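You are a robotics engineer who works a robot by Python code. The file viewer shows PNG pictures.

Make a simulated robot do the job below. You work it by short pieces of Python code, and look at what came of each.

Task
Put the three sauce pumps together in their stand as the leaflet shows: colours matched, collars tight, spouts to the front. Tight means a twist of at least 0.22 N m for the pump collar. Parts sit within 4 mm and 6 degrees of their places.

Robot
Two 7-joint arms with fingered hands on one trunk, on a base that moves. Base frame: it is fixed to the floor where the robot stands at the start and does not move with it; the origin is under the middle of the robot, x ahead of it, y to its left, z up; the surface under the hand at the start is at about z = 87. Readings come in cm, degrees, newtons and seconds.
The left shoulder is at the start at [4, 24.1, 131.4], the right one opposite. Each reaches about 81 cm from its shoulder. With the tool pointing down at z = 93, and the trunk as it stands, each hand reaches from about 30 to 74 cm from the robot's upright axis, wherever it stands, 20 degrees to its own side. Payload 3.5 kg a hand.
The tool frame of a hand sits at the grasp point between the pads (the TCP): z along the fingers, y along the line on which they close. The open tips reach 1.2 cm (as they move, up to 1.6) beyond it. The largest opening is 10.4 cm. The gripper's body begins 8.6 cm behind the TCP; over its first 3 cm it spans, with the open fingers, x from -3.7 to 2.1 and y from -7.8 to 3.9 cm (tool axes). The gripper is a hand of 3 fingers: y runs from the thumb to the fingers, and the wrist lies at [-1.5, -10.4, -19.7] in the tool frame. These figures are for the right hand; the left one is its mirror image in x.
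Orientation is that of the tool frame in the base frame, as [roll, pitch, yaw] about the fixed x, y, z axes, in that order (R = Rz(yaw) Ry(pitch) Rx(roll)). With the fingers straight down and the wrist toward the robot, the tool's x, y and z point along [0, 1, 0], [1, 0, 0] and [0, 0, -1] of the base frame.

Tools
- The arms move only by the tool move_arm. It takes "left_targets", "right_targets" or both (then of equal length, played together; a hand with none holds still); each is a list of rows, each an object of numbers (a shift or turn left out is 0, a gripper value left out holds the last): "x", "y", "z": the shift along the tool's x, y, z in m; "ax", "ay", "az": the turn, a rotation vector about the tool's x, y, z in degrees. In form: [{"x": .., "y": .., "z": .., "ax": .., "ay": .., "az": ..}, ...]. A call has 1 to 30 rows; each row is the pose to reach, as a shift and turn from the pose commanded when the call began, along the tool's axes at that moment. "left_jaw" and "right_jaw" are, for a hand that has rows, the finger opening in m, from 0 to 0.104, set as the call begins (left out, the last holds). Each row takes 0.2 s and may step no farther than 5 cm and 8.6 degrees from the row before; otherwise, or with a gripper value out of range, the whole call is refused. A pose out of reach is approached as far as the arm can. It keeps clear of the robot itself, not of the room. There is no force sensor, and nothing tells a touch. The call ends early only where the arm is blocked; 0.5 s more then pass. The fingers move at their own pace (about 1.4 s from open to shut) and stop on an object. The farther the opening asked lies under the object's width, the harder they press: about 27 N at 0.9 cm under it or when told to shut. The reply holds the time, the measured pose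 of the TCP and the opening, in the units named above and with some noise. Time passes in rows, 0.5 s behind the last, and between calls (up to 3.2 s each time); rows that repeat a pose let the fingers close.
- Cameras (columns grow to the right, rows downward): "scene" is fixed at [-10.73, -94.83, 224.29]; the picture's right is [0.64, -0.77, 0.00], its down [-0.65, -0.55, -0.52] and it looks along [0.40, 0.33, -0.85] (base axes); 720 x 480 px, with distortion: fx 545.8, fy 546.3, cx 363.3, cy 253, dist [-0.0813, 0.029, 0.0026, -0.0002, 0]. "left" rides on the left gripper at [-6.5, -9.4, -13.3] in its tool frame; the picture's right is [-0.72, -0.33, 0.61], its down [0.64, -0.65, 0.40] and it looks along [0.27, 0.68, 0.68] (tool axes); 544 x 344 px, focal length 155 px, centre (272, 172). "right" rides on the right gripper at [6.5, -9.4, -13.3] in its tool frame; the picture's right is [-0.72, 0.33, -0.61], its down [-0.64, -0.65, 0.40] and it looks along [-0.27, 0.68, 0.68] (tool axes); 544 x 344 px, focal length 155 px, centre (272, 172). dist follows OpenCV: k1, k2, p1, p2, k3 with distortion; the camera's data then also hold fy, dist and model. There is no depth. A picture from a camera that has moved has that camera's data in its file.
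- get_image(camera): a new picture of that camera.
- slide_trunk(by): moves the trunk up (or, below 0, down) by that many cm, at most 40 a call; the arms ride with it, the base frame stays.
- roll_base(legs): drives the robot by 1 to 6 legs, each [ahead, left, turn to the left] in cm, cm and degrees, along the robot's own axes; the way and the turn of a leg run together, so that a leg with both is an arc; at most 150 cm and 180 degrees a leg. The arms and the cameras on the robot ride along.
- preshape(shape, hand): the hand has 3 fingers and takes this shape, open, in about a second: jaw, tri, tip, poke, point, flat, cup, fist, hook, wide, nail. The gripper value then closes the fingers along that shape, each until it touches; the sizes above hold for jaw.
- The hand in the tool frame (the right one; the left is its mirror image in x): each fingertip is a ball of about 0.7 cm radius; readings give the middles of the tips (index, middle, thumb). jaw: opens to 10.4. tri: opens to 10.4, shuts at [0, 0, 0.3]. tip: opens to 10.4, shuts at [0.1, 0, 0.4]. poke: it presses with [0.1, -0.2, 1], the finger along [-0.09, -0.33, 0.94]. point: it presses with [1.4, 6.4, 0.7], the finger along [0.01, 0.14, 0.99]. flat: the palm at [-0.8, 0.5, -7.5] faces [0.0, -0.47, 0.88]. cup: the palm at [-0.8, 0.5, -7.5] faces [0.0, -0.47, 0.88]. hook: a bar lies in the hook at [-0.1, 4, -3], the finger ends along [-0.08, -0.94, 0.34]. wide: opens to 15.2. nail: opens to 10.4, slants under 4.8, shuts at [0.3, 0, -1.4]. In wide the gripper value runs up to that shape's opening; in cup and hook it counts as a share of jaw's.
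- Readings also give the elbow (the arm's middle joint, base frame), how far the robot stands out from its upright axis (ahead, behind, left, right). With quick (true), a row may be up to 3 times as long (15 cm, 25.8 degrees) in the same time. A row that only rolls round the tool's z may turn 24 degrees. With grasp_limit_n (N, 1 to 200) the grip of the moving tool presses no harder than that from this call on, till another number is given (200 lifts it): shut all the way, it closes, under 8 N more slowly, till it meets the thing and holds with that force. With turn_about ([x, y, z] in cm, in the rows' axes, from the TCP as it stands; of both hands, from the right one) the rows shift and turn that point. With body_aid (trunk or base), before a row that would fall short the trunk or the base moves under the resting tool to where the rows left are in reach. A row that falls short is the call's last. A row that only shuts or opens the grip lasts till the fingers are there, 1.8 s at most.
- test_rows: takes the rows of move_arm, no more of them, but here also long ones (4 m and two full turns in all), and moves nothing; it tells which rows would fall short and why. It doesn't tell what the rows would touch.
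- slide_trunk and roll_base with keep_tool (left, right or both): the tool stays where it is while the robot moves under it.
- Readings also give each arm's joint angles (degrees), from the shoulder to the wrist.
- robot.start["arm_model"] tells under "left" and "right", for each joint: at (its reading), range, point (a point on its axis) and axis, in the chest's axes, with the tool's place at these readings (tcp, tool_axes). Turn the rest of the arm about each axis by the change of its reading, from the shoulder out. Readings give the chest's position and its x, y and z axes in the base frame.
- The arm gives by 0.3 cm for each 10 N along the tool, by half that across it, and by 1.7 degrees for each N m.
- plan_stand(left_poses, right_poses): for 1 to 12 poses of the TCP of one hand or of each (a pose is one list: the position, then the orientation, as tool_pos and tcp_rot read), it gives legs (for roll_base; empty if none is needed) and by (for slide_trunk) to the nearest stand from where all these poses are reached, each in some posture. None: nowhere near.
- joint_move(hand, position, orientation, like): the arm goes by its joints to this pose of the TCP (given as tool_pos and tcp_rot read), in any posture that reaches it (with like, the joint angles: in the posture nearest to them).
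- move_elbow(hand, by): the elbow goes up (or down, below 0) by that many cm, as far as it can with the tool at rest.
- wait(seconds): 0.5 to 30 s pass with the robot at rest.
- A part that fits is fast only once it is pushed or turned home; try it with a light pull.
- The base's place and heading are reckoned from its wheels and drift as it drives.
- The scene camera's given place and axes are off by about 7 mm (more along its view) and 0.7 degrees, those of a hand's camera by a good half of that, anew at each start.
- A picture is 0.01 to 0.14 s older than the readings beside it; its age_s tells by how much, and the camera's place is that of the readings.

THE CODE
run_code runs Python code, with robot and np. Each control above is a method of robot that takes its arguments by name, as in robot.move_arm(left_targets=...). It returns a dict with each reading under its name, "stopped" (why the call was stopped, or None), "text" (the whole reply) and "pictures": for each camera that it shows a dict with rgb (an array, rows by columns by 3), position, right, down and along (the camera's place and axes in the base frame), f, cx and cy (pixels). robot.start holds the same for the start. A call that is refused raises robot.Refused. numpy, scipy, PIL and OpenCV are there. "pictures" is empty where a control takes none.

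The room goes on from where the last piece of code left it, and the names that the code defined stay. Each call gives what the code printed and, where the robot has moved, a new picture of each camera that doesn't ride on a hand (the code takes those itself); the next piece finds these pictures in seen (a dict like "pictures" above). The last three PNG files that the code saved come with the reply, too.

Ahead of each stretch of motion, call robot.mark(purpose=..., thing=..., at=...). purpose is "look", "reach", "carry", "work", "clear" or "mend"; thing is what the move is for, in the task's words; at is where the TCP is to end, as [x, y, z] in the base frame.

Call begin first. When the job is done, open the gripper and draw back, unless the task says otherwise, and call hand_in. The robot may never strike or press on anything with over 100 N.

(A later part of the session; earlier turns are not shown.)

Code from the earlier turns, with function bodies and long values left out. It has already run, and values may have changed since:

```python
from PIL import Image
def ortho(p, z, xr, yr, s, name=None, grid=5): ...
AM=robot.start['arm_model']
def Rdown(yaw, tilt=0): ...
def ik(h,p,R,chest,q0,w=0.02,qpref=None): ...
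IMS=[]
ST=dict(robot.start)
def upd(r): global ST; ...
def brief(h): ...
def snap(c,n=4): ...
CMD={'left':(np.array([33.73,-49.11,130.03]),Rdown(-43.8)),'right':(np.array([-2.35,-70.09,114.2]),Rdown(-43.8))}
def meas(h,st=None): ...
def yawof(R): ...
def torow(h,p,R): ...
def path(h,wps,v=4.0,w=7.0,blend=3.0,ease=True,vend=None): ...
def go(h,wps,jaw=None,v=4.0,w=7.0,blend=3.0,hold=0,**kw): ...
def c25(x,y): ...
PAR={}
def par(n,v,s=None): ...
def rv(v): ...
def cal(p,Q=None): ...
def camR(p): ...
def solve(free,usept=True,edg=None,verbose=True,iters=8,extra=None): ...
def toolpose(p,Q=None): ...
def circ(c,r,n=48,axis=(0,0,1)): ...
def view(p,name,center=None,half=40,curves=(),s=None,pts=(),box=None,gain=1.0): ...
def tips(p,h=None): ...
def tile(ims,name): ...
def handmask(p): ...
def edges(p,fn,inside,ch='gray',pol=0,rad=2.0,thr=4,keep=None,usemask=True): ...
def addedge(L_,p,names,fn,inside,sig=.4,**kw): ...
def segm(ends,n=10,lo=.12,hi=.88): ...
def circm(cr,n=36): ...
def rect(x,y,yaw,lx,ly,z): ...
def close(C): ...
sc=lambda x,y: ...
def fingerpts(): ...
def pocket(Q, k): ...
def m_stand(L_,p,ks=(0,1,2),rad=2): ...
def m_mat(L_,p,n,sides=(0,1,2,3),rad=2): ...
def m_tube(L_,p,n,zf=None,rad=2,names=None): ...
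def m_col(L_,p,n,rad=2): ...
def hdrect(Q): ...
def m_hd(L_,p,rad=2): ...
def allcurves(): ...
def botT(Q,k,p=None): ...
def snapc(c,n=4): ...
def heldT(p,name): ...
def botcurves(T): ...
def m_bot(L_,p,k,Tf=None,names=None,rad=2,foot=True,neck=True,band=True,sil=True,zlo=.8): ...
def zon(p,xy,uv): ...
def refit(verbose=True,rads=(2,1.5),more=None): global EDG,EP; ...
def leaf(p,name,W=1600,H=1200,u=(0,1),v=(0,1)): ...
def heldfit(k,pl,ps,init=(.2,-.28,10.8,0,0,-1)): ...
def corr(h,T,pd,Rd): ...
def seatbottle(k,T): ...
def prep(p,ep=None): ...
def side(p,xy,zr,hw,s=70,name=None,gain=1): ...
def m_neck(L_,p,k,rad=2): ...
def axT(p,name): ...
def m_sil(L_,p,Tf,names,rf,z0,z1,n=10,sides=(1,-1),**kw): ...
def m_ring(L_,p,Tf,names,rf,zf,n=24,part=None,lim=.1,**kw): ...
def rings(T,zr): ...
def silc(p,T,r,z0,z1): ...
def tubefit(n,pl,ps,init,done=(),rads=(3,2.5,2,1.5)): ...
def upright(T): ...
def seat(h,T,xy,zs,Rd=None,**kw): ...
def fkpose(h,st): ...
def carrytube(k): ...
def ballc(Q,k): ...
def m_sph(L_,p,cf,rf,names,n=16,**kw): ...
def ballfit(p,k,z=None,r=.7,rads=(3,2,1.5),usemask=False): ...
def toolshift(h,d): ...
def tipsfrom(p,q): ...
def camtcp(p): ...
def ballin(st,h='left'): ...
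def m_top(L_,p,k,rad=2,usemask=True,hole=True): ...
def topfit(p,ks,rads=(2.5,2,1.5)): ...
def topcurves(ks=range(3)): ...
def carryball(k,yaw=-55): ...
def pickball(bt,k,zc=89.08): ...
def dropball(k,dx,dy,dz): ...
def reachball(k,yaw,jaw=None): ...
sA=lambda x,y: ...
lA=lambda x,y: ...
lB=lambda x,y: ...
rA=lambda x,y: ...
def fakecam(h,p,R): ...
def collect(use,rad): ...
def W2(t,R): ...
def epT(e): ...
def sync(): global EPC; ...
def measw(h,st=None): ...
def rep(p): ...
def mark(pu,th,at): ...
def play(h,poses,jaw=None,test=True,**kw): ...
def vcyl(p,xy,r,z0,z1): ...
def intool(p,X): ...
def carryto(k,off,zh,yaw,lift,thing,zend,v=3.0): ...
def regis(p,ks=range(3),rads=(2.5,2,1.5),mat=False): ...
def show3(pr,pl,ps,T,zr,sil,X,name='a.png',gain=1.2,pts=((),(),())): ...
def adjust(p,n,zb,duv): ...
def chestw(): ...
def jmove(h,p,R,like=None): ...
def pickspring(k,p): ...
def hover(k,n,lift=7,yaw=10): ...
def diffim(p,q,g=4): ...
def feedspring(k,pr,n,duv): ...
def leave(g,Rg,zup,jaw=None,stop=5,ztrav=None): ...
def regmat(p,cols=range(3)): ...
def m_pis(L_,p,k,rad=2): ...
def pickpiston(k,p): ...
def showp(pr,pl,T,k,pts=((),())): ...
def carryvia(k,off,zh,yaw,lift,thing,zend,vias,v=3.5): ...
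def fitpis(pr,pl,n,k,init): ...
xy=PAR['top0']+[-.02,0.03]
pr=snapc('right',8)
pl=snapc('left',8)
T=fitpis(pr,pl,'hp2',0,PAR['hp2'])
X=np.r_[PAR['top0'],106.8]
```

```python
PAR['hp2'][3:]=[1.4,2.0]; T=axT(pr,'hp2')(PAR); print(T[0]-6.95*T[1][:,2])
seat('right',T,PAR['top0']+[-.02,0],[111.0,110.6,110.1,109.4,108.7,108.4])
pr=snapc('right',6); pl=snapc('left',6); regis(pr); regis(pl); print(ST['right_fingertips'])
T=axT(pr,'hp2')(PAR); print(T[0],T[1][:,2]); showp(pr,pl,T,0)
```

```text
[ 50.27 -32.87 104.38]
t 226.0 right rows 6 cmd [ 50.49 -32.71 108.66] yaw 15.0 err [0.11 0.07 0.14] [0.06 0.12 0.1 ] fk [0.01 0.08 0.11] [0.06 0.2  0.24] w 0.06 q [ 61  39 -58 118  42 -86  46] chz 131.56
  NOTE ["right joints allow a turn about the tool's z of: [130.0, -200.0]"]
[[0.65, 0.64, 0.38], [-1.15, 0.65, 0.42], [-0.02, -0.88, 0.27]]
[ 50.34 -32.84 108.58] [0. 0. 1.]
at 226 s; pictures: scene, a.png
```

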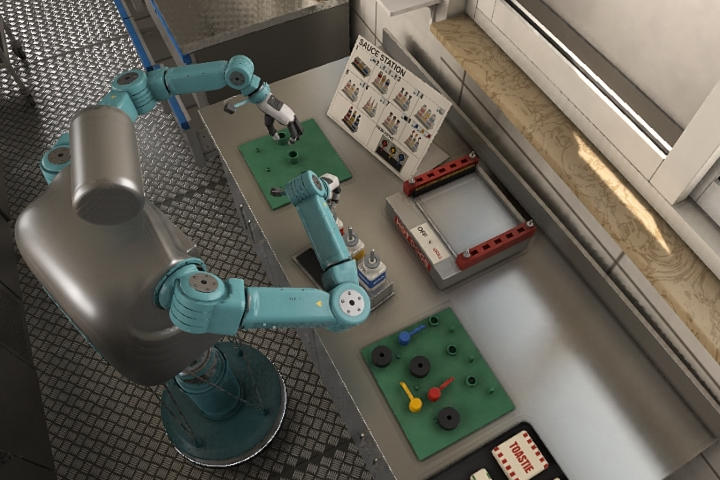

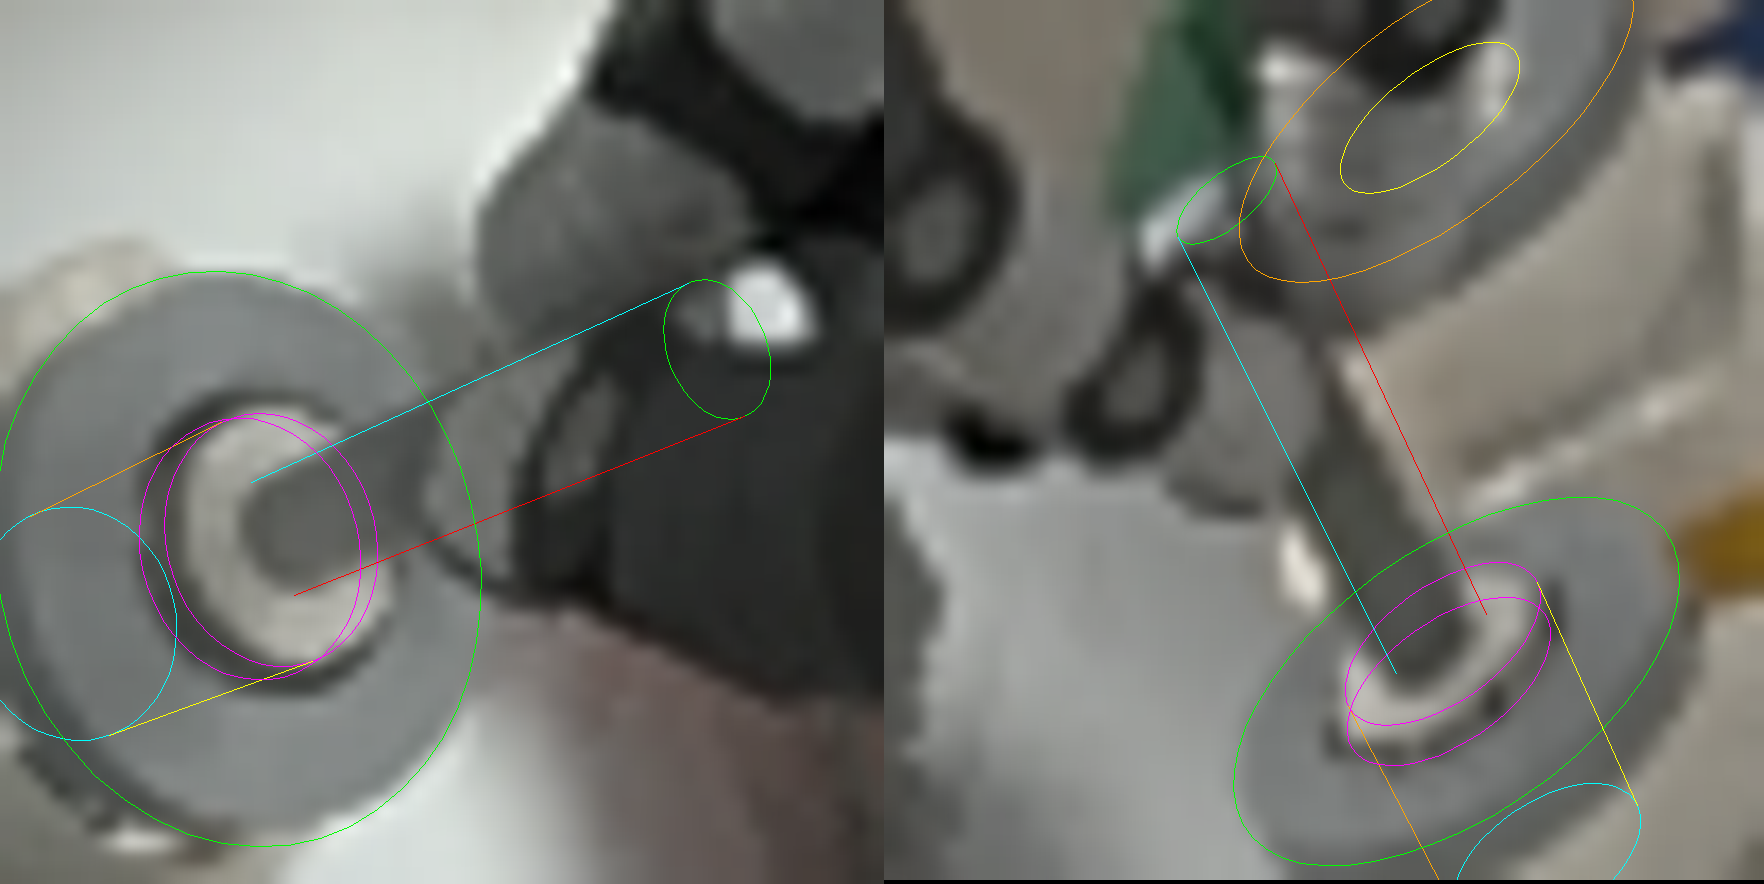

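```python
print(np.array(AM['right']['range']).round())
ch=chestw(); q=np.array(ST['right_joint angles'])
for k in (0,2):
    qq=q.copy()
    for yaw in list(range(15,200,30))+list(range(195,-130,-30)):
        qq,e,m,el=ik('right',np.r_[PAR['top%d'%k],104],Rdown(yaw),ch,qq)
        if yaw in(195,165,105,45,-15,-75,-105): print(k,yaw,qq.round(),round(e,2),round(m),el.round())
for k in range(3):
    for yaw in(-30,0,30,60):
        qq,e,m,el=ik('right',np.r_[PAR['col%d'%k][:2],89.8],Rdown(yaw),ch,np.array([36,77,-46,82,54,-48,47.]))
        print('col',k,yaw,qq.round(),round(e,2),round(m),el.round())
print(PAR['cold'],[PAR['col%d'%k] for k in range(3)])
cand=[p for p in IMS if p['cam']=='right' and p['position'][1]<-55] if isinstance(IMS,list) else [p for p in IMS.values() if p['cam']=='right' and p['position'][1]<-55]
print([(p['id'],p['position'].round()) for p in cand[-12:]])
```

```text
[[ -66.  170.]
 [ -23.  147.]
 [-147.  147.]
 [   2.  144.]
 [-164.  164.]
 [-115.  115.]
 [-172.  172.]]
0 45 [ 66.  46. -69. 107.  66. -59.  10.] 0.0 37 [ 26. -62. 122.]
0 105 [ 74.  34. -72.  75. 107. -79. -71.] 0.0 36 [ 30. -57. 123.]
0 165 [  87.   11.  -95.   42.  117. -108. -133.] 0.0 7 [ 36. -45. 128.]
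0 195 [  90.    4. -104.   41.  111. -113. -160.] 0.01 2 [ 36. -42. 129.]
0 195 [  90.    4. -104.   41.  111. -113. -160.] 0.01 2 [ 36. -42. 129.]
0 165 [  87.   11.  -95.   42.  117. -108. -133.] 0.0 7 [ 36. -45. 128.]
0 105 [ 74.  34. -72.  75. 107. -79. -71.] 0.0 36 [ 30. -57. 123.]
0 45 [ 66.  46. -69. 107.  66. -59.  10.] 0.0 37 [ 26. -62. 122.]
0 -15 [ 85.  36. -96. 114.  43. -85.  96.] 0.0 30 [ 31. -58. 128.]
0 -75 [ 102.   12. -117.   90.   80.  -97.  149.] 0.0 18 [ 35. -46. 135.]
0 -105 [ 102.    5. -121.   72.   99. -100.  164.] 0.0 8 [ 36. -43. 135.]
2 45 [ 48.  69. -48. 104.  88. -57. -22.] 0.0 40 [ 15. -69. 124.]
2 105 [ 74.  54. -73.  72. 116. -88. -92.] 0.0 27 [ 24. -65. 126.]
2 165 [  91.   36. -102.   57.  116. -108. -146.] 0.0 7 [ 31. -58. 130.]
2 195 [  95.   33. -111.   64.  108. -109. -167.] 0.0 5 [ 32. -56. 131.]
2 195 [  95.   33. -111.   64.  108. -109. -167.] 0.0 5 [ 32. -56. 131.]
2 165 [  91.   36. -102.   57.  116. -108. -146.] 0.0 7 [ 31. -58. 130.]
2 105 [ 74.  54. -73.  72. 116. -88. -92.] 0.0 27 [ 24. -65. 126.]
2 45 [ 48.  69. -48. 104.  88. -57. -22.] 0.0 40 [ 15. -69. 124.]
2 -15 [ 64.  69. -72. 122.  42. -73.  71.] 0.0 22 [ 17. -69. 126.]
2 -75 [  98.   47. -110.  109.   61. -100.  137.] 0.0 15 [ 27. -62. 132.]
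2 -105 [ 103.   37. -119.   95.   83. -101.  158.] 0.0 14 [ 30. -59. 134.]
col 0 -30 [  9.  90. -55. 117.  10. -44. 104.] 0.0 27 [  6. -72. 129.]
col 0 0 [ 14.  94. -62. 109.   6. -15.  84.] 0.0 35 [  6. -72. 131.]
col 0 30 [ 34.  91. -77.  97. 143. -17. -77.] 0.0 21 [  6. -72. 130.]
col 0 60 [ -8.  76. -15.  83. 121. -54. -89.] 0.0 43 [  6. -70. 123.]
col 1 -30 [ 10.  87. -48.  95.  30. -29.  79.] 0.0 49 [  7. -71. 128.]
col 1 0 [ -6.  85. -29.  84. 105. -14. -21.] 0.0 59 [  6. -71. 127.]
col 1 30 [  1.  71. -16.  66. 118. -49. -73.] 0.01 46 [  7. -70. 121.]
col 1 60 [  28.   59.  -19.   41.  102.  -82. -104.] 0.0 33 [ 14. -67. 118.]
col 2 -30 [-18.  88. -26.  67. 120.  -9. -13.] 0.0 44 [  6. -71. 128.]
col 2 0 [ -4.  69.  -2.  44. 119. -48. -68.] 0.0 42 [  6. -69. 120.]
col 2 30 [ 38.  65. -50.  11. -44.  73.  72.] 2.17 9 [ 15. -68. 120.]
col 2 60 [ 44.  64. -51.  11. -58.  86.  51.] 5.58 9 [ 16. -68. 121.]
[90.52  2.6   0.53  2.32] [array([ 33.55, -65.92]), array([ 37.78, -75.23]), array([ 31.74, -88.88])]
[(99, array([ 47., -65., 109.])), (109, array([ 44., -74., 115.])), (115, array([ 43., -82., 113.])), (121, array([ 45., -60., 112.])), (123, array([ 45., -60., 108.])), (124, array([ 45., -60., 108.])), (130, array([ 43., -68., 112.])), (132, array([ 43., -68., 108.])), (133, array([ 43., -68., 108.])), (138, array([ 41., -77., 112.])), (140, array([ 41., -77., 108.])), (141, array([ 41., -77., 108.]))]
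at 226 s; pictures: none, as the robot has not moved
```

```python
ims=[ortho(IMS[i],89.3,(24,46),(-95,-60),26,grid=2) for i in (130,138)]
tile(ims,'a.png')
im=ortho(cal(IMS[130]),89.3,(24,46),(-95,-60),26,grid=2); im2=ortho(cal(IMS[138]),89.3,(24,46),(-95,-60),26,grid=2); tile([im,im2],'a.png')
ps=snapc('scene',8); ortho(cal(ps),89.3,(24,48),(-95,-60),30,'b.png',grid=2)
```

```text
at 226 s; pictures: a.png, b.png
```

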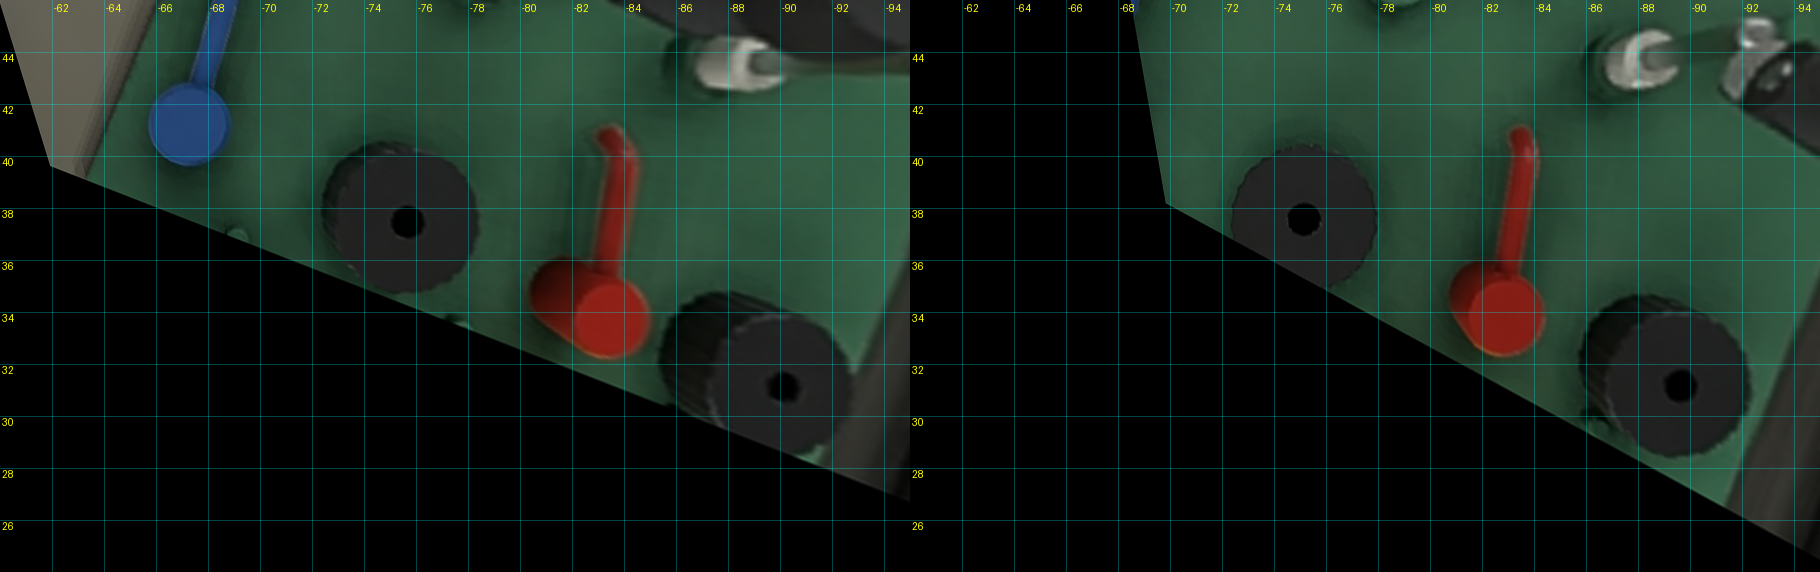

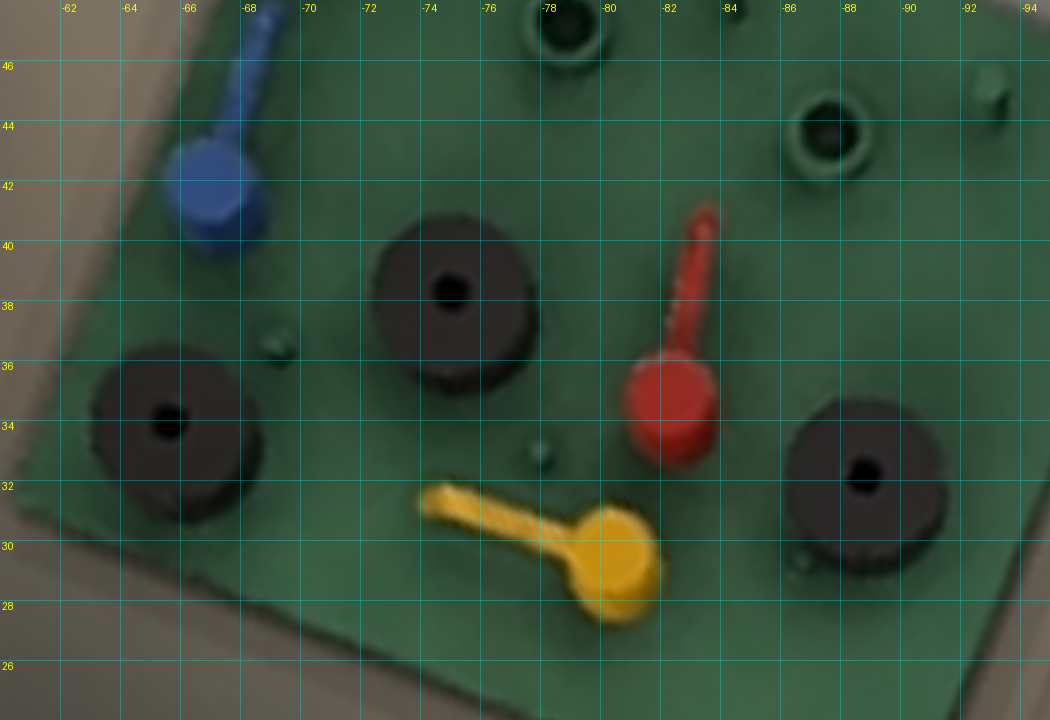

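```python
mark('clear','pump piston',CMD['right'][0]+[0,0,3])
play('right',[CMD['right']],jaw=2.6)
Rg=Rdown(-17); g=np.r_[PAR['col0'][:2],89.8]-Rg@[-.3,-.2,0]
mark('reach','pump collar',g)
leave(g,Rg,113.0,jaw=6.8,stop=4.0)
pr=snapc('right',8); pl=snapc('left',8); regis(pl); regmat(pr)
print(intool(pr,np.r_[PAR['col0'][:2],90.5]),ST['right_fingertips'])
def colcurves(p,xy,zt=90.52): return vcyl(p,xy,2.6,zt-2.35,zt)+[circ(np.r_[xy,zt],.53)]
tile([view(pr,None,center=np.r_[PAR['col0'][:2],91],half=60,s=7,gain=1.5,curves=colcurves(pr,PAR['col0'][:2])+tips(pr)),side(pl,PAR['top0'],(101,112),4,s=76,gain=1.2)],'a.png')
```

```text
t 227.4 right rows 1 cmd [ 50.49 -32.71 108.66] yaw 15.0 err [0.1  0.06 0.15] [0.06 0.12 0.1 ] fk [-0.    0.08  0.11] [0.07 0.2  0.24] w 2.41 q [ 61  39 -58 118  42 -86  46] chz 131.56
  NOTE ["right joints allow a turn about the tool's z of: [130.0, -200.0]"]
t 230.7 right rows 15 cmd [ 33.83 -65.69  93.8 ] yaw -17.0 err [-0.02 -0.03 -0.12] [ 0.1  -0.03  0.07] fk [-0.1  -0.07 -0.01] [0.13 0.07 0.05] w 6.89 q [ 38  97 -80 120  17 -32  88] chz 131.6
  NOTE ["right joints allow a turn about the tool's z of: [130.0, -20.0]"]
[ 0.09 -0.03 -0.03  0.03 -0.07  0.09]
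[-0.24 -0.23  3.09] [[0.63, 4.05, 0.33], [-1.08, 4.07, 0.36], [0.02, -4.18, 0.32]]
at 231 s; pictures: scene, a.png
```

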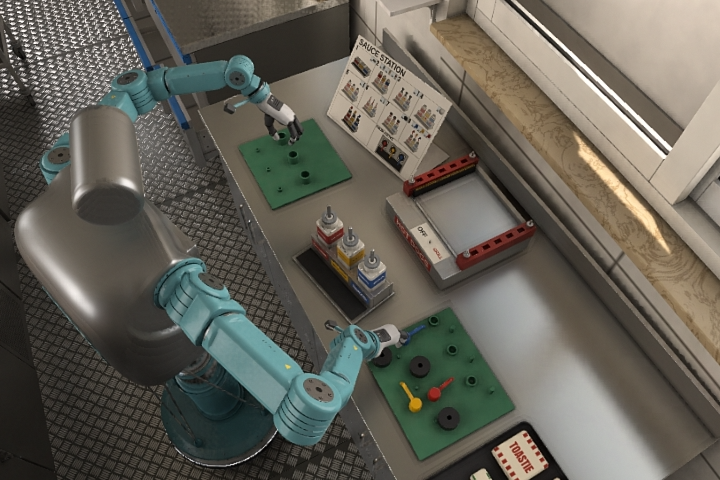

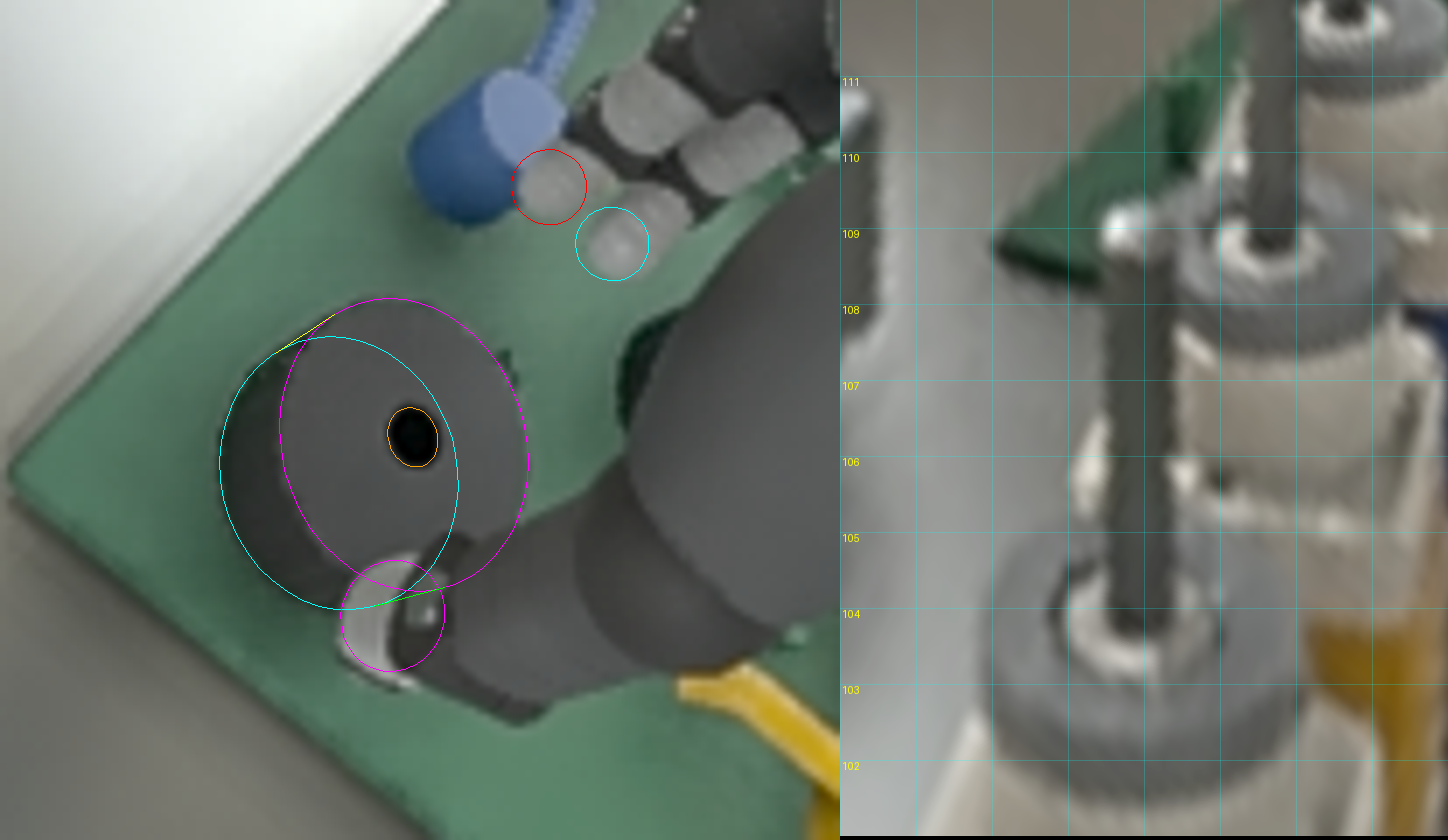

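```python
def pickcol(k,p,z=89.9):
    c=intool(p,np.r_[PAR['col%d'%k][:2],90.5]); p0,R0=CMD['right']; p1=p0+R0@[c[0]+.22,c[1]+.15,0]
    go('right',[(np.r_[p1[:2],z],R0)],v=2.4); ra=snapc('right')
    play('right',[CMD['right']]*2,jaw=0,grasp_limit_n=10); print(ST['right_fingertips'],ballin(ST,'right')); rb=snapc('right',6)
    tile([view(q,None,box=(195,135,325,265),s=6,gain=1.5,curves=colcurves(q,PAR['col%d'%k][:2])) for q in(ra,rb)],'b.png'); return ra,rb
ra,rb=pickcol(0,pr)
```

```text
t 231.5 right rows 2 cmd [ 33.75 -65.69  89.9 ] yaw -17.0 err [ 0.1  -0.06 -0.05] [ 0.1  -0.03  0.07] fk [ 0.04 -0.02  0.03] [0.13 0.01 0.08] w 6.89 q [ 37  92 -83 115   8 -32  95] chz 131.6
  NOTE ["right joints allow a turn about the tool's z of: [130.0, -20.0]"]
t 233.4 right rows 2 cmd [ 33.75 -65.69  89.9 ] yaw -17.0 err [ 0.11 -0.07 -0.01] [ 0.07 -0.12  0.07] fk [ 0.02 -0.03  0.07] [0.12 0.01 0.1 ] w 4.53 q [ 37  92 -83 115   8 -32  95] chz 131.6
  NOTE ["right joints allow a turn about the tool's z of: [130.0, -20.0]"]
[[0.56, 2.93, 0.43], [-1.25, 2.88, 0.47], [0.01, -3.32, 0.29]] (array([-0.26, -0.15]), np.float64(3.18454625759094))
at 233 s; pictures: scene, b.png
```

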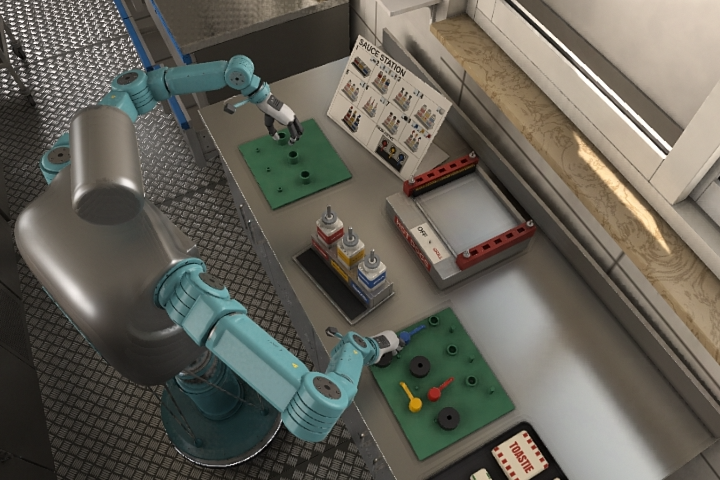

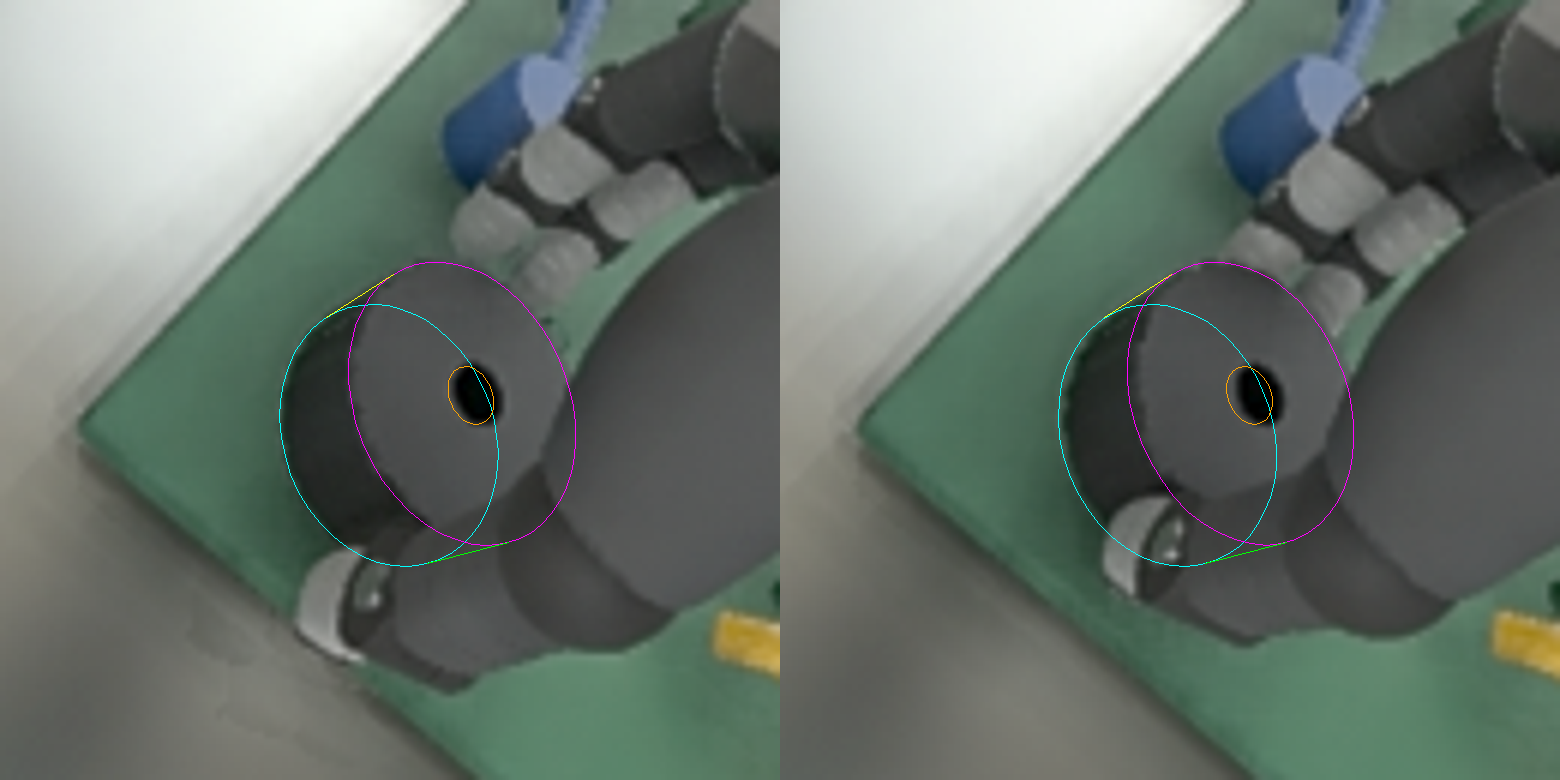

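```python
def carrycol(k,yaw,off=(-.28,-.15),zh=111.9,vias=None):
    Rp=Rdown(yaw); t=np.r_[PAR['top%d'%k],zh]-Rp@[off[0],off[1],0]; p0,R0=CMD['right']; y0=yawof(R0)
    mark('carry','pump collar',[t[0],t[1],104.5])
    ps=[(p0+[0,0,z],R0) for z in(.8,2.5)]; keep=CMD['right']; CMD['right']=ps[-1]
    d=(t-p0)[:2]; f=np.clip((-58-p0[1])/d[1],0,.9)
    w=[(p0+[0,0,7],R0),(np.r_[p0[:2]+f*d,zh+.8],Rdown(y0+.45*(yaw-y0))),(t+[0,0,.8],Rdown(yaw-4)),(t,Rp)]
    ps+=path('right',w,4,8,2.5); CMD['right']=keep
    play('right',ps); print(ST['right_fingertips'],ballin(ST,'right'))
    return snapc('right',8),snapc('left',8)
pr,pl=carrycol(2,95)
regis(pr,ks=[0,1]); regis(pl)
CZR=[(0,2.6),(-2.35,2.6),(0,.53)]; CSIL=[(2.6,-2.35,0)]
par('hc0',[-.28,-.15,-.75,0,0],[.15,.15,.15,2,2]); T=axT(pr,'hc0')(PAR); print(T[0])
def showc(pr,pl,T,k,pts=((),()),name='a.png',zc=None):
    X=np.r_[PAR['top%d'%k],T[0][2]-2 if zc is None else zc]
    tile([view(p,None,center=X,half=h_,s=s_,curves=rings(T,CZR)+silc(p,T,*CSIL[0])+vcyl(p,PAR['top%d'%k],.45,104.2,109.1)[1:]+topcurves(),gain=1.5,pts=o) for p,h_,s_,o in((pr,44,10,pts[0]),(pl,26,17,pts[1]))],name)
showc(pr,pl,T,2); Image.fromarray(pr['rgb']).resize((1088,688),Image.BICUBIC).save('b.png')
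```

```text
t 237.7 right rows 19 cmd [ 47.07 -50.54 111.9 ] yaw 95.0 err [ 0.13 -0.05 -0.06] [ 0.03 -0.3   0.07] fk [ 0.08  0.16 -0.05] [ 0.06 -0.15  0.04] w 4.5 q [  60   51  -36   81  102 -102  -70] chz 131.68
  NOTE ["right joints allow a turn about the tool's z of: [240.0, -110.0]"]
[[0.58, 2.73, 0.33], [-1.14, 2.89, 0.3], [0.01, -3.32, 0.29]] (array([-0.56, -0.21]), np.float64(3.1577941532606237))
[ 47.38 -50.69 112.57]
at 238 s; pictures: scene, a.png, b.png
```

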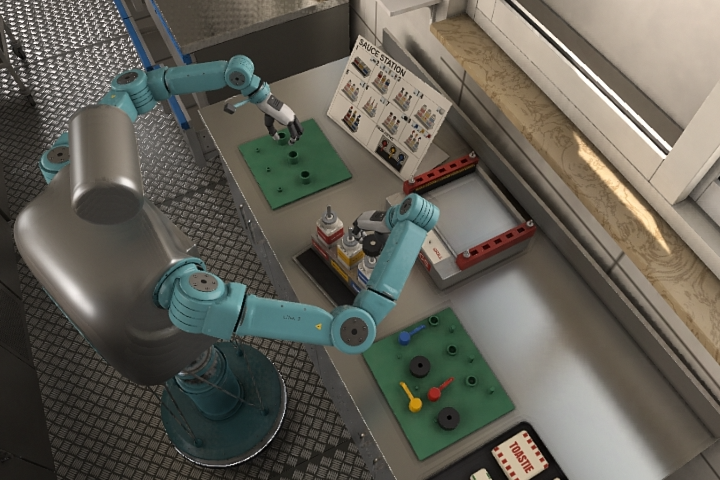

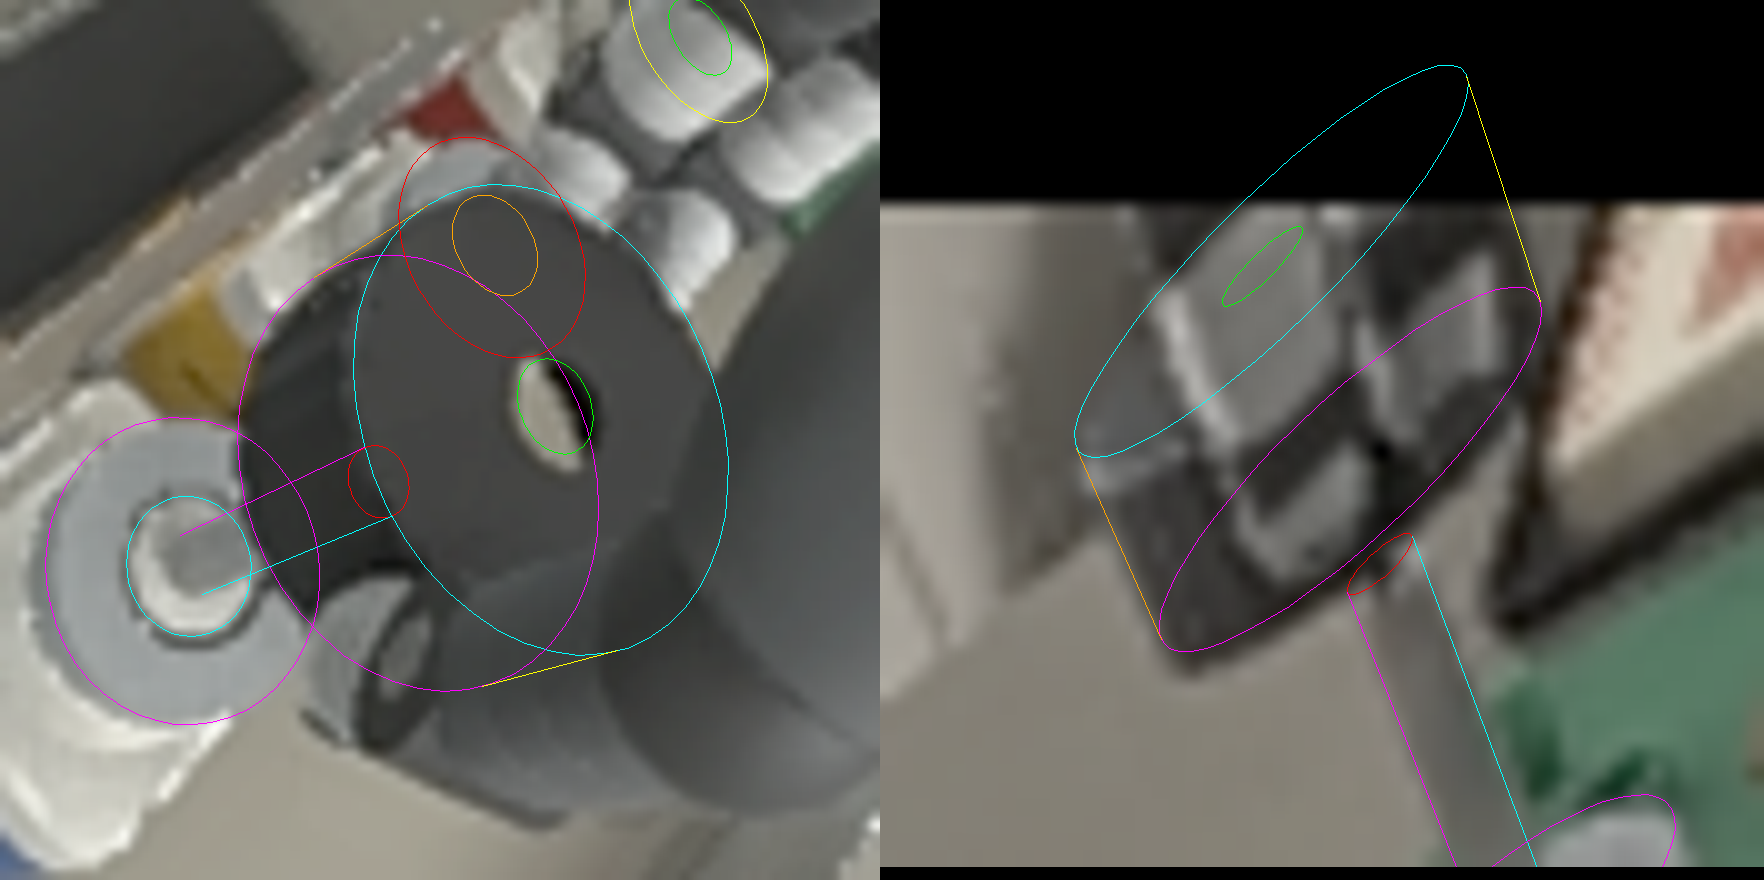

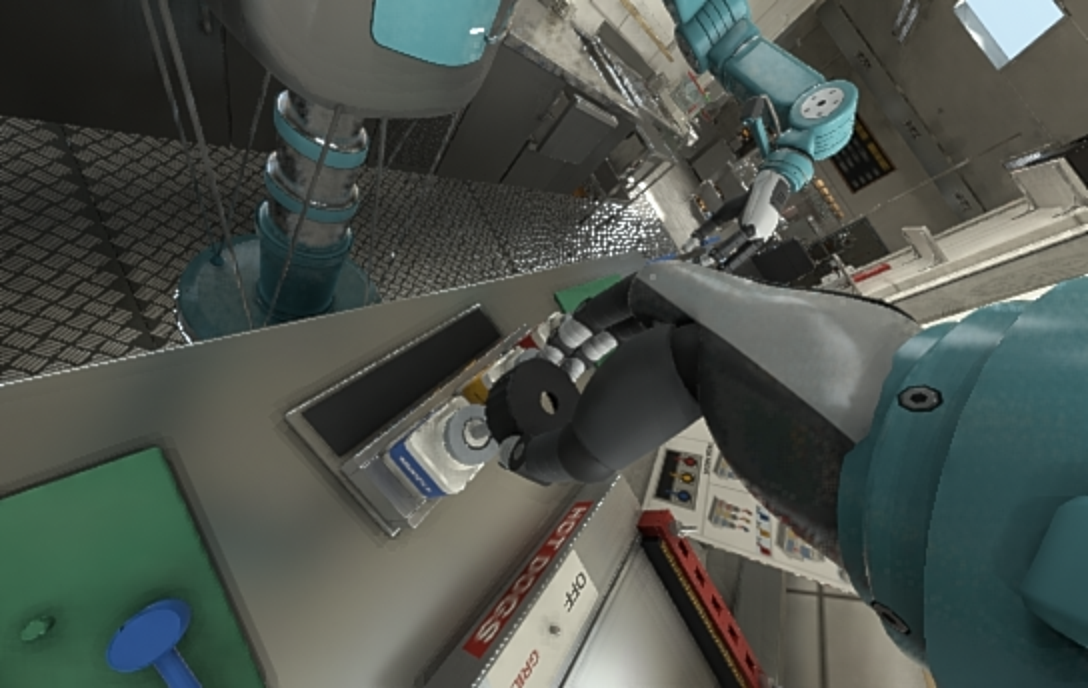

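```python
def fitcol(pr,pl,n,k,init,show=True):
    par(n,init,[.15,.15,.2,2.5,2.5]); Tf=axT(pr,n); cr=cal(pr); cl=cal(pl)
    for rad in (2.5,2,1.5):
        E=[]
        a=m_ring(E,pr,Tf,[n],lambda Q:2.6,lambda Q:-2.35,n=36,part='near',lim=.15,pol=-1,rad=rad,thr=8,sig=.5)
        a+=m_ring(E,pr,Tf,[n],lambda Q:2.6,lambda Q:0,n=36,part='far',lim=.1,pol=-1,rad=rad,thr=10,sig=.5)
        a+=m_sil(E,pr,Tf,[n],lambda Q:2.6,-2.1,-.3,4,pol=-1,rad=rad,thr=10,sig=.5)
        a+=m_ring(E,pr,Tf,[n],lambda Q:.58,lambda Q:0,n=16,part='near',lim=-.1,pol=0,rad=rad,thr=8,sig=.4)
        b=m_ring(E,pl,Tf,[n],lambda Q:2.6,lambda Q:-2.35,n=36,part='near',lim=.05,pol=-1,rad=rad,thr=6,sig=.5)
        b+=m_sil(E,pl,Tf,[n],lambda Q:2.6,-2.1,-.3,5,pol=-1,rad=rad,thr=6,sig=.5)
        solve([n],usept=False,edg=E,verbose=rad==1.5)
    T=Tf(PAR); print('hole',T[0],'axis',T[1][:,2].round(3),PAR['top%d'%k]); 
    if show: showc(pr,pl,T,k,(a,b))
    return T
PAR['im%d'%pr['id']]*=0; o=regis(pr,ks=[2]); print(PAR['im%d'%pr['id']],PAR['im%d'%pl['id']])
T=fitcol(pr,pl,'hc0',2,[-.28,-.15,-.6,0,0])
ps=snapc('scene',8); view(ps,'b.png',center=T[0],half=22,s=18,curves=rings(T,CZR)+topcurves(),gain=1.5)
```

```text
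[0.01 0.14 0.   0.07 0.19 0.01] [-0.    0.13 -0.14  0.13 -0.12 -0.07]
n 45 med|r| 0.52
  hc0 [-0.34 -0.1  -0.61  2.06  0.92] +- [0.02 0.03 0.03 1.29 0.87]
hole [ 47.52 -50.58 112.44] axis [0.01 0.04 1.  ] [ 47.36 -50.67]
b.png box (350, 219, 394, 263) s 18
at 238 s; pictures: a.png, b.png
```

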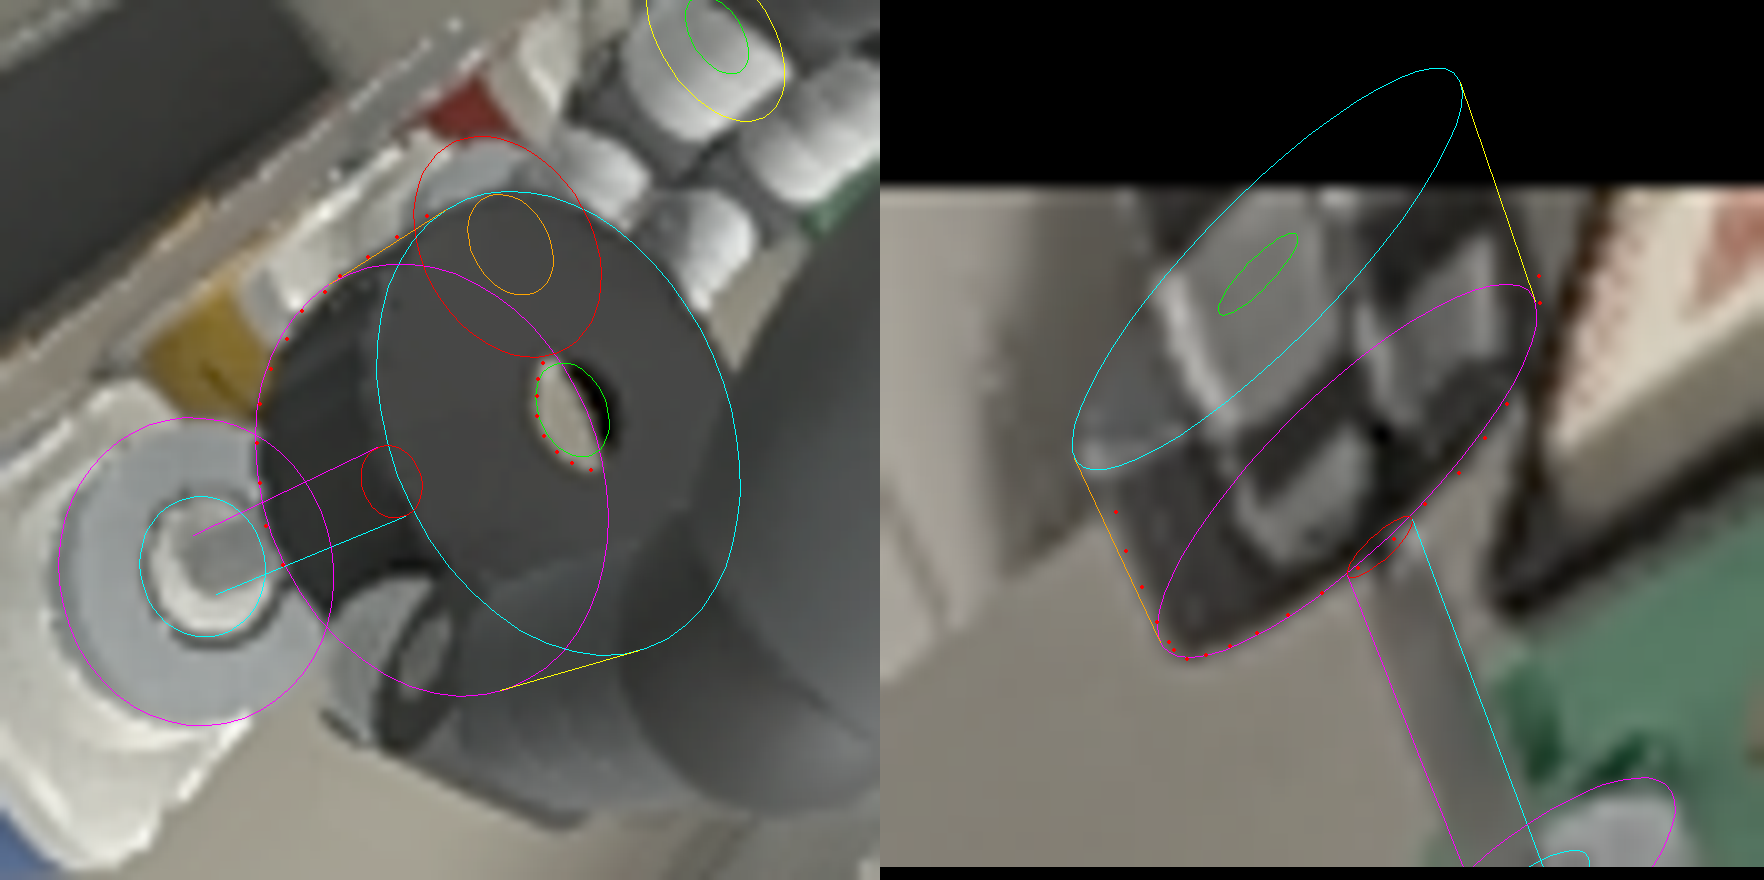

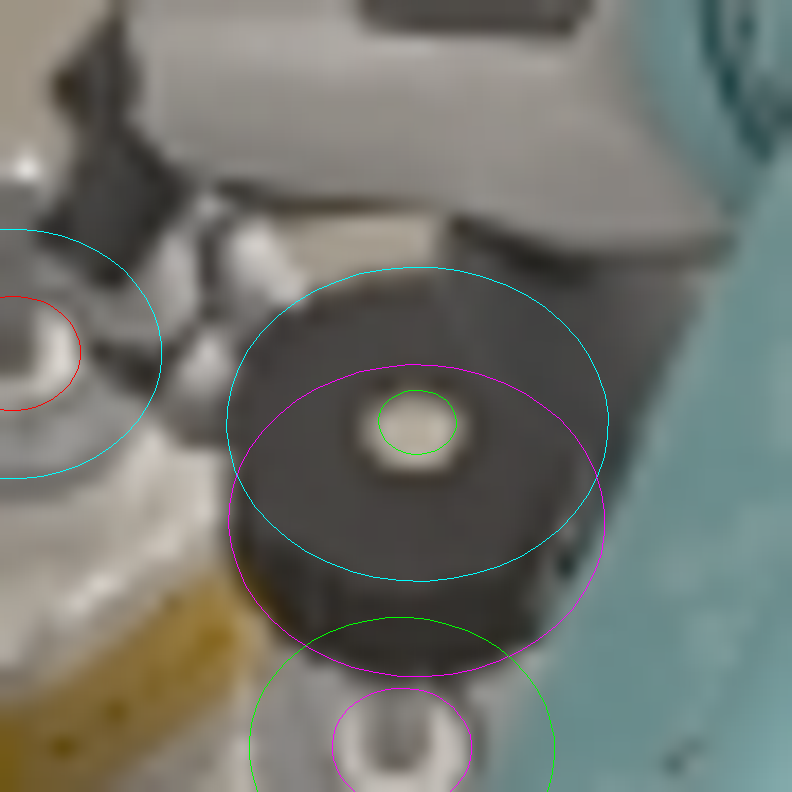

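```python
PAR['hc0'][3:]=[1.0,.4]; T=axT(pr,'hc0')(PAR); CZR[2]=(0,.6)
seat('right',T,PAR['top2']+[.04,.03],[111.3,110.2,109.5,109.0,108.4,107.8])
pr=snapc('right',8); pl=snapc('left',8); regis(pr,ks=[]); regis(pl,ks=[0,1]); print(ST['right_fingertips'])
T=fitcol(pr,pl,'hc0',2,PAR['hc0'])
```

```text
t 239.3 right rows 6 cmd [ 46.95 -50.59 107.26] yaw 95.0 err [-0.01  0.05  0.03] [-0.08 -0.05 -0.03] fk [ 0.02  0.18 -0.05] [-0.19 -0.13  0.07] w 4.4 q [ 54  51 -36  80 100 -98 -75] chz 131.68
  NOTE ["right joints allow a turn about the tool's z of: [220.0, -110.0]"]
[[0.58, 2.73, 0.33], [-1.14, 2.89, 0.3], [0.12, -3.3, 0.35]]
n 50 med|r| 0.48
  hc0 [-0.33 -0.03 -0.48  1.52  0.34] +- [0.02 0.03 0.03 1.43 0.87]
hole [ 47.21 -50.55 107.66] axis [-0.    0.01  1.  ] [ 47.36 -50.67]
at 239 s; pictures: scene, a.png
```

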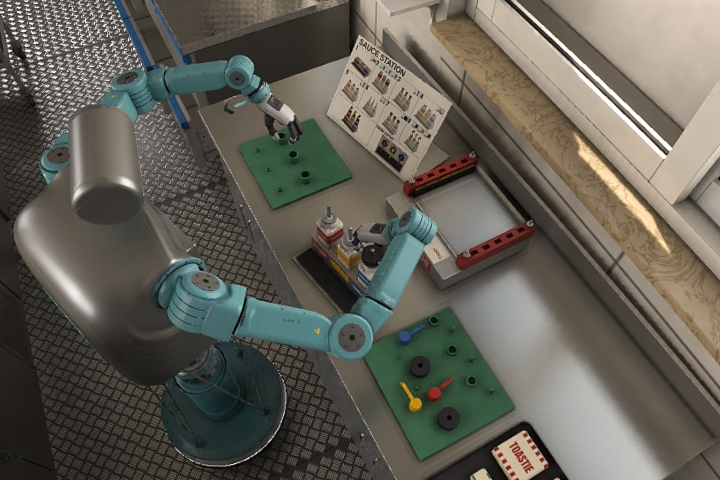

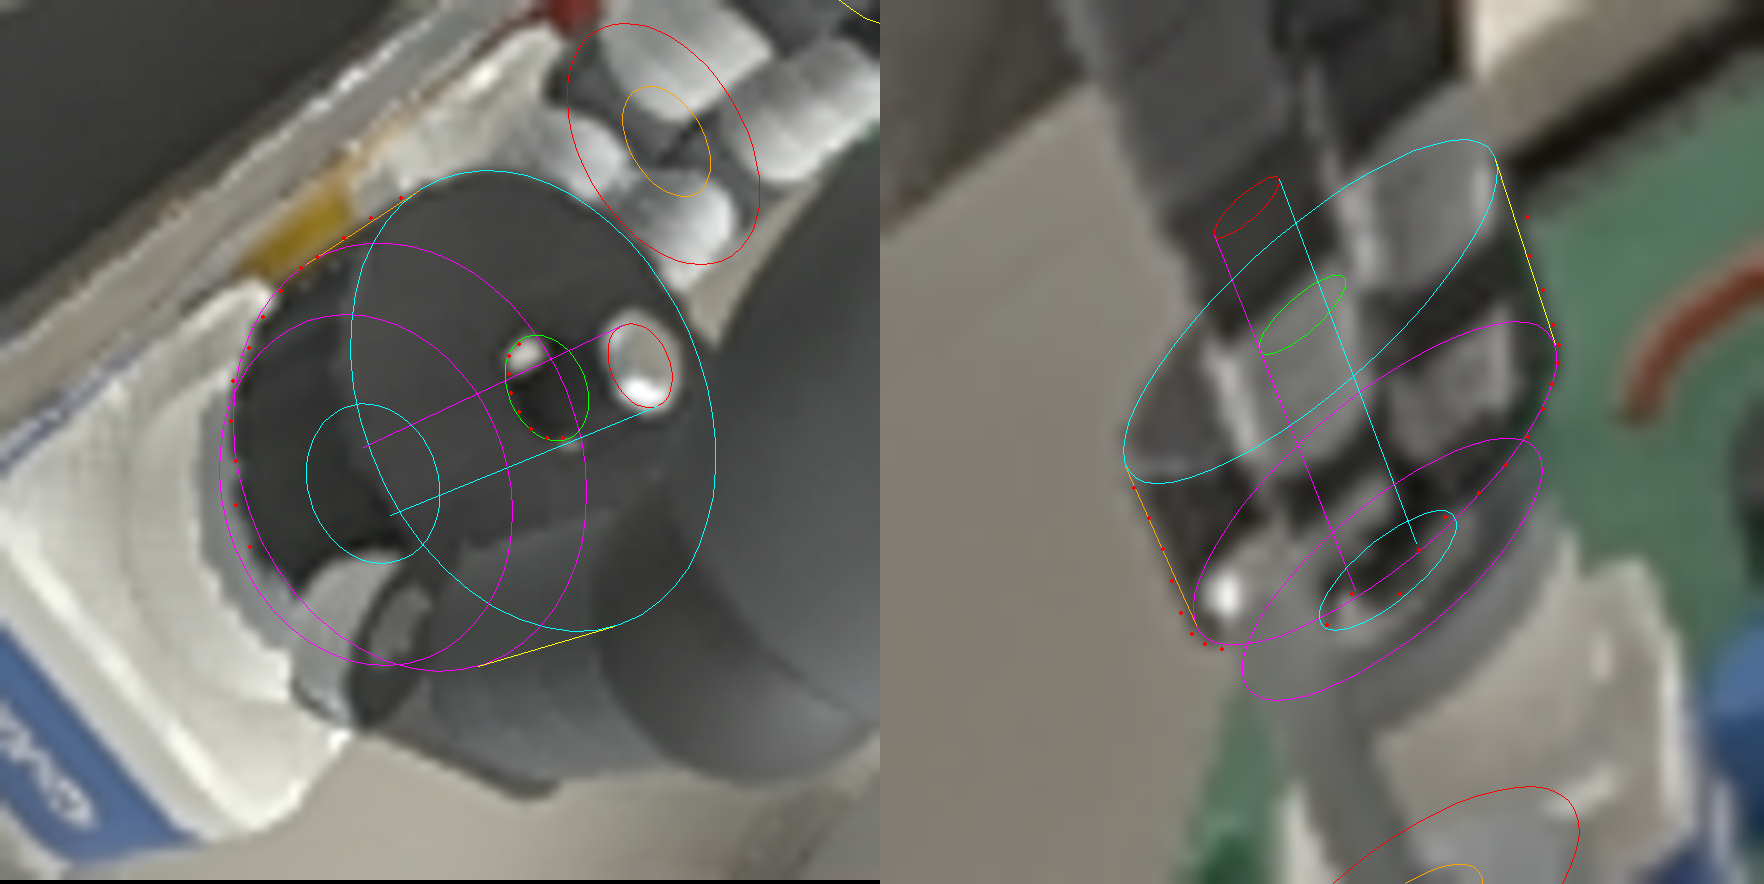

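```python
PAR['hc0'][2:]=[-.55,1.2,.4]; T=axT(pr,'hc0')(PAR)
seat('right',T,PAR['top2']+[-.02,.02],[107.2,106.6,106.1,105.7,105.3])
pr=snapc('right',8); pl=snapc('left',8); regis(pr,ks=[]); regis(pl,ks=[0,1]); print(ST['right_fingertips'])
T=fitcol(pr,pl,'hc0',2,PAR['hc0'])
```

```text
t 240.8 right rows 5 cmd [ 47.08 -50.69 104.84] yaw 95.0 err [-0.09  0.09 -0.07] [ 0.07 -0.04  0.17] fk [ 0.02  0.06 -0.08] [-0.02 -0.06 -0.05] w 4.31 q [ 52  50 -37  78  99 -96 -78] chz 131.68
  NOTE ["right joints allow a turn about the tool's z of: [220.0, -110.0]"]
[[0.62, 2.67, 0.36], [-1.16, 2.79, 0.39], [-0.03, -2.97, 0.24]]
n 47 med|r| 0.47
  hc0 [-0.47  0.03 -0.55  2.13  1.84] +- [0.03 0.03 0.03 1.47 1.19]
hole [ 47.45 -50.63 105.24] axis [0.02 0.02 1.  ] [ 47.36 -50.67]
at 241 s; pictures: scene, a.png
```

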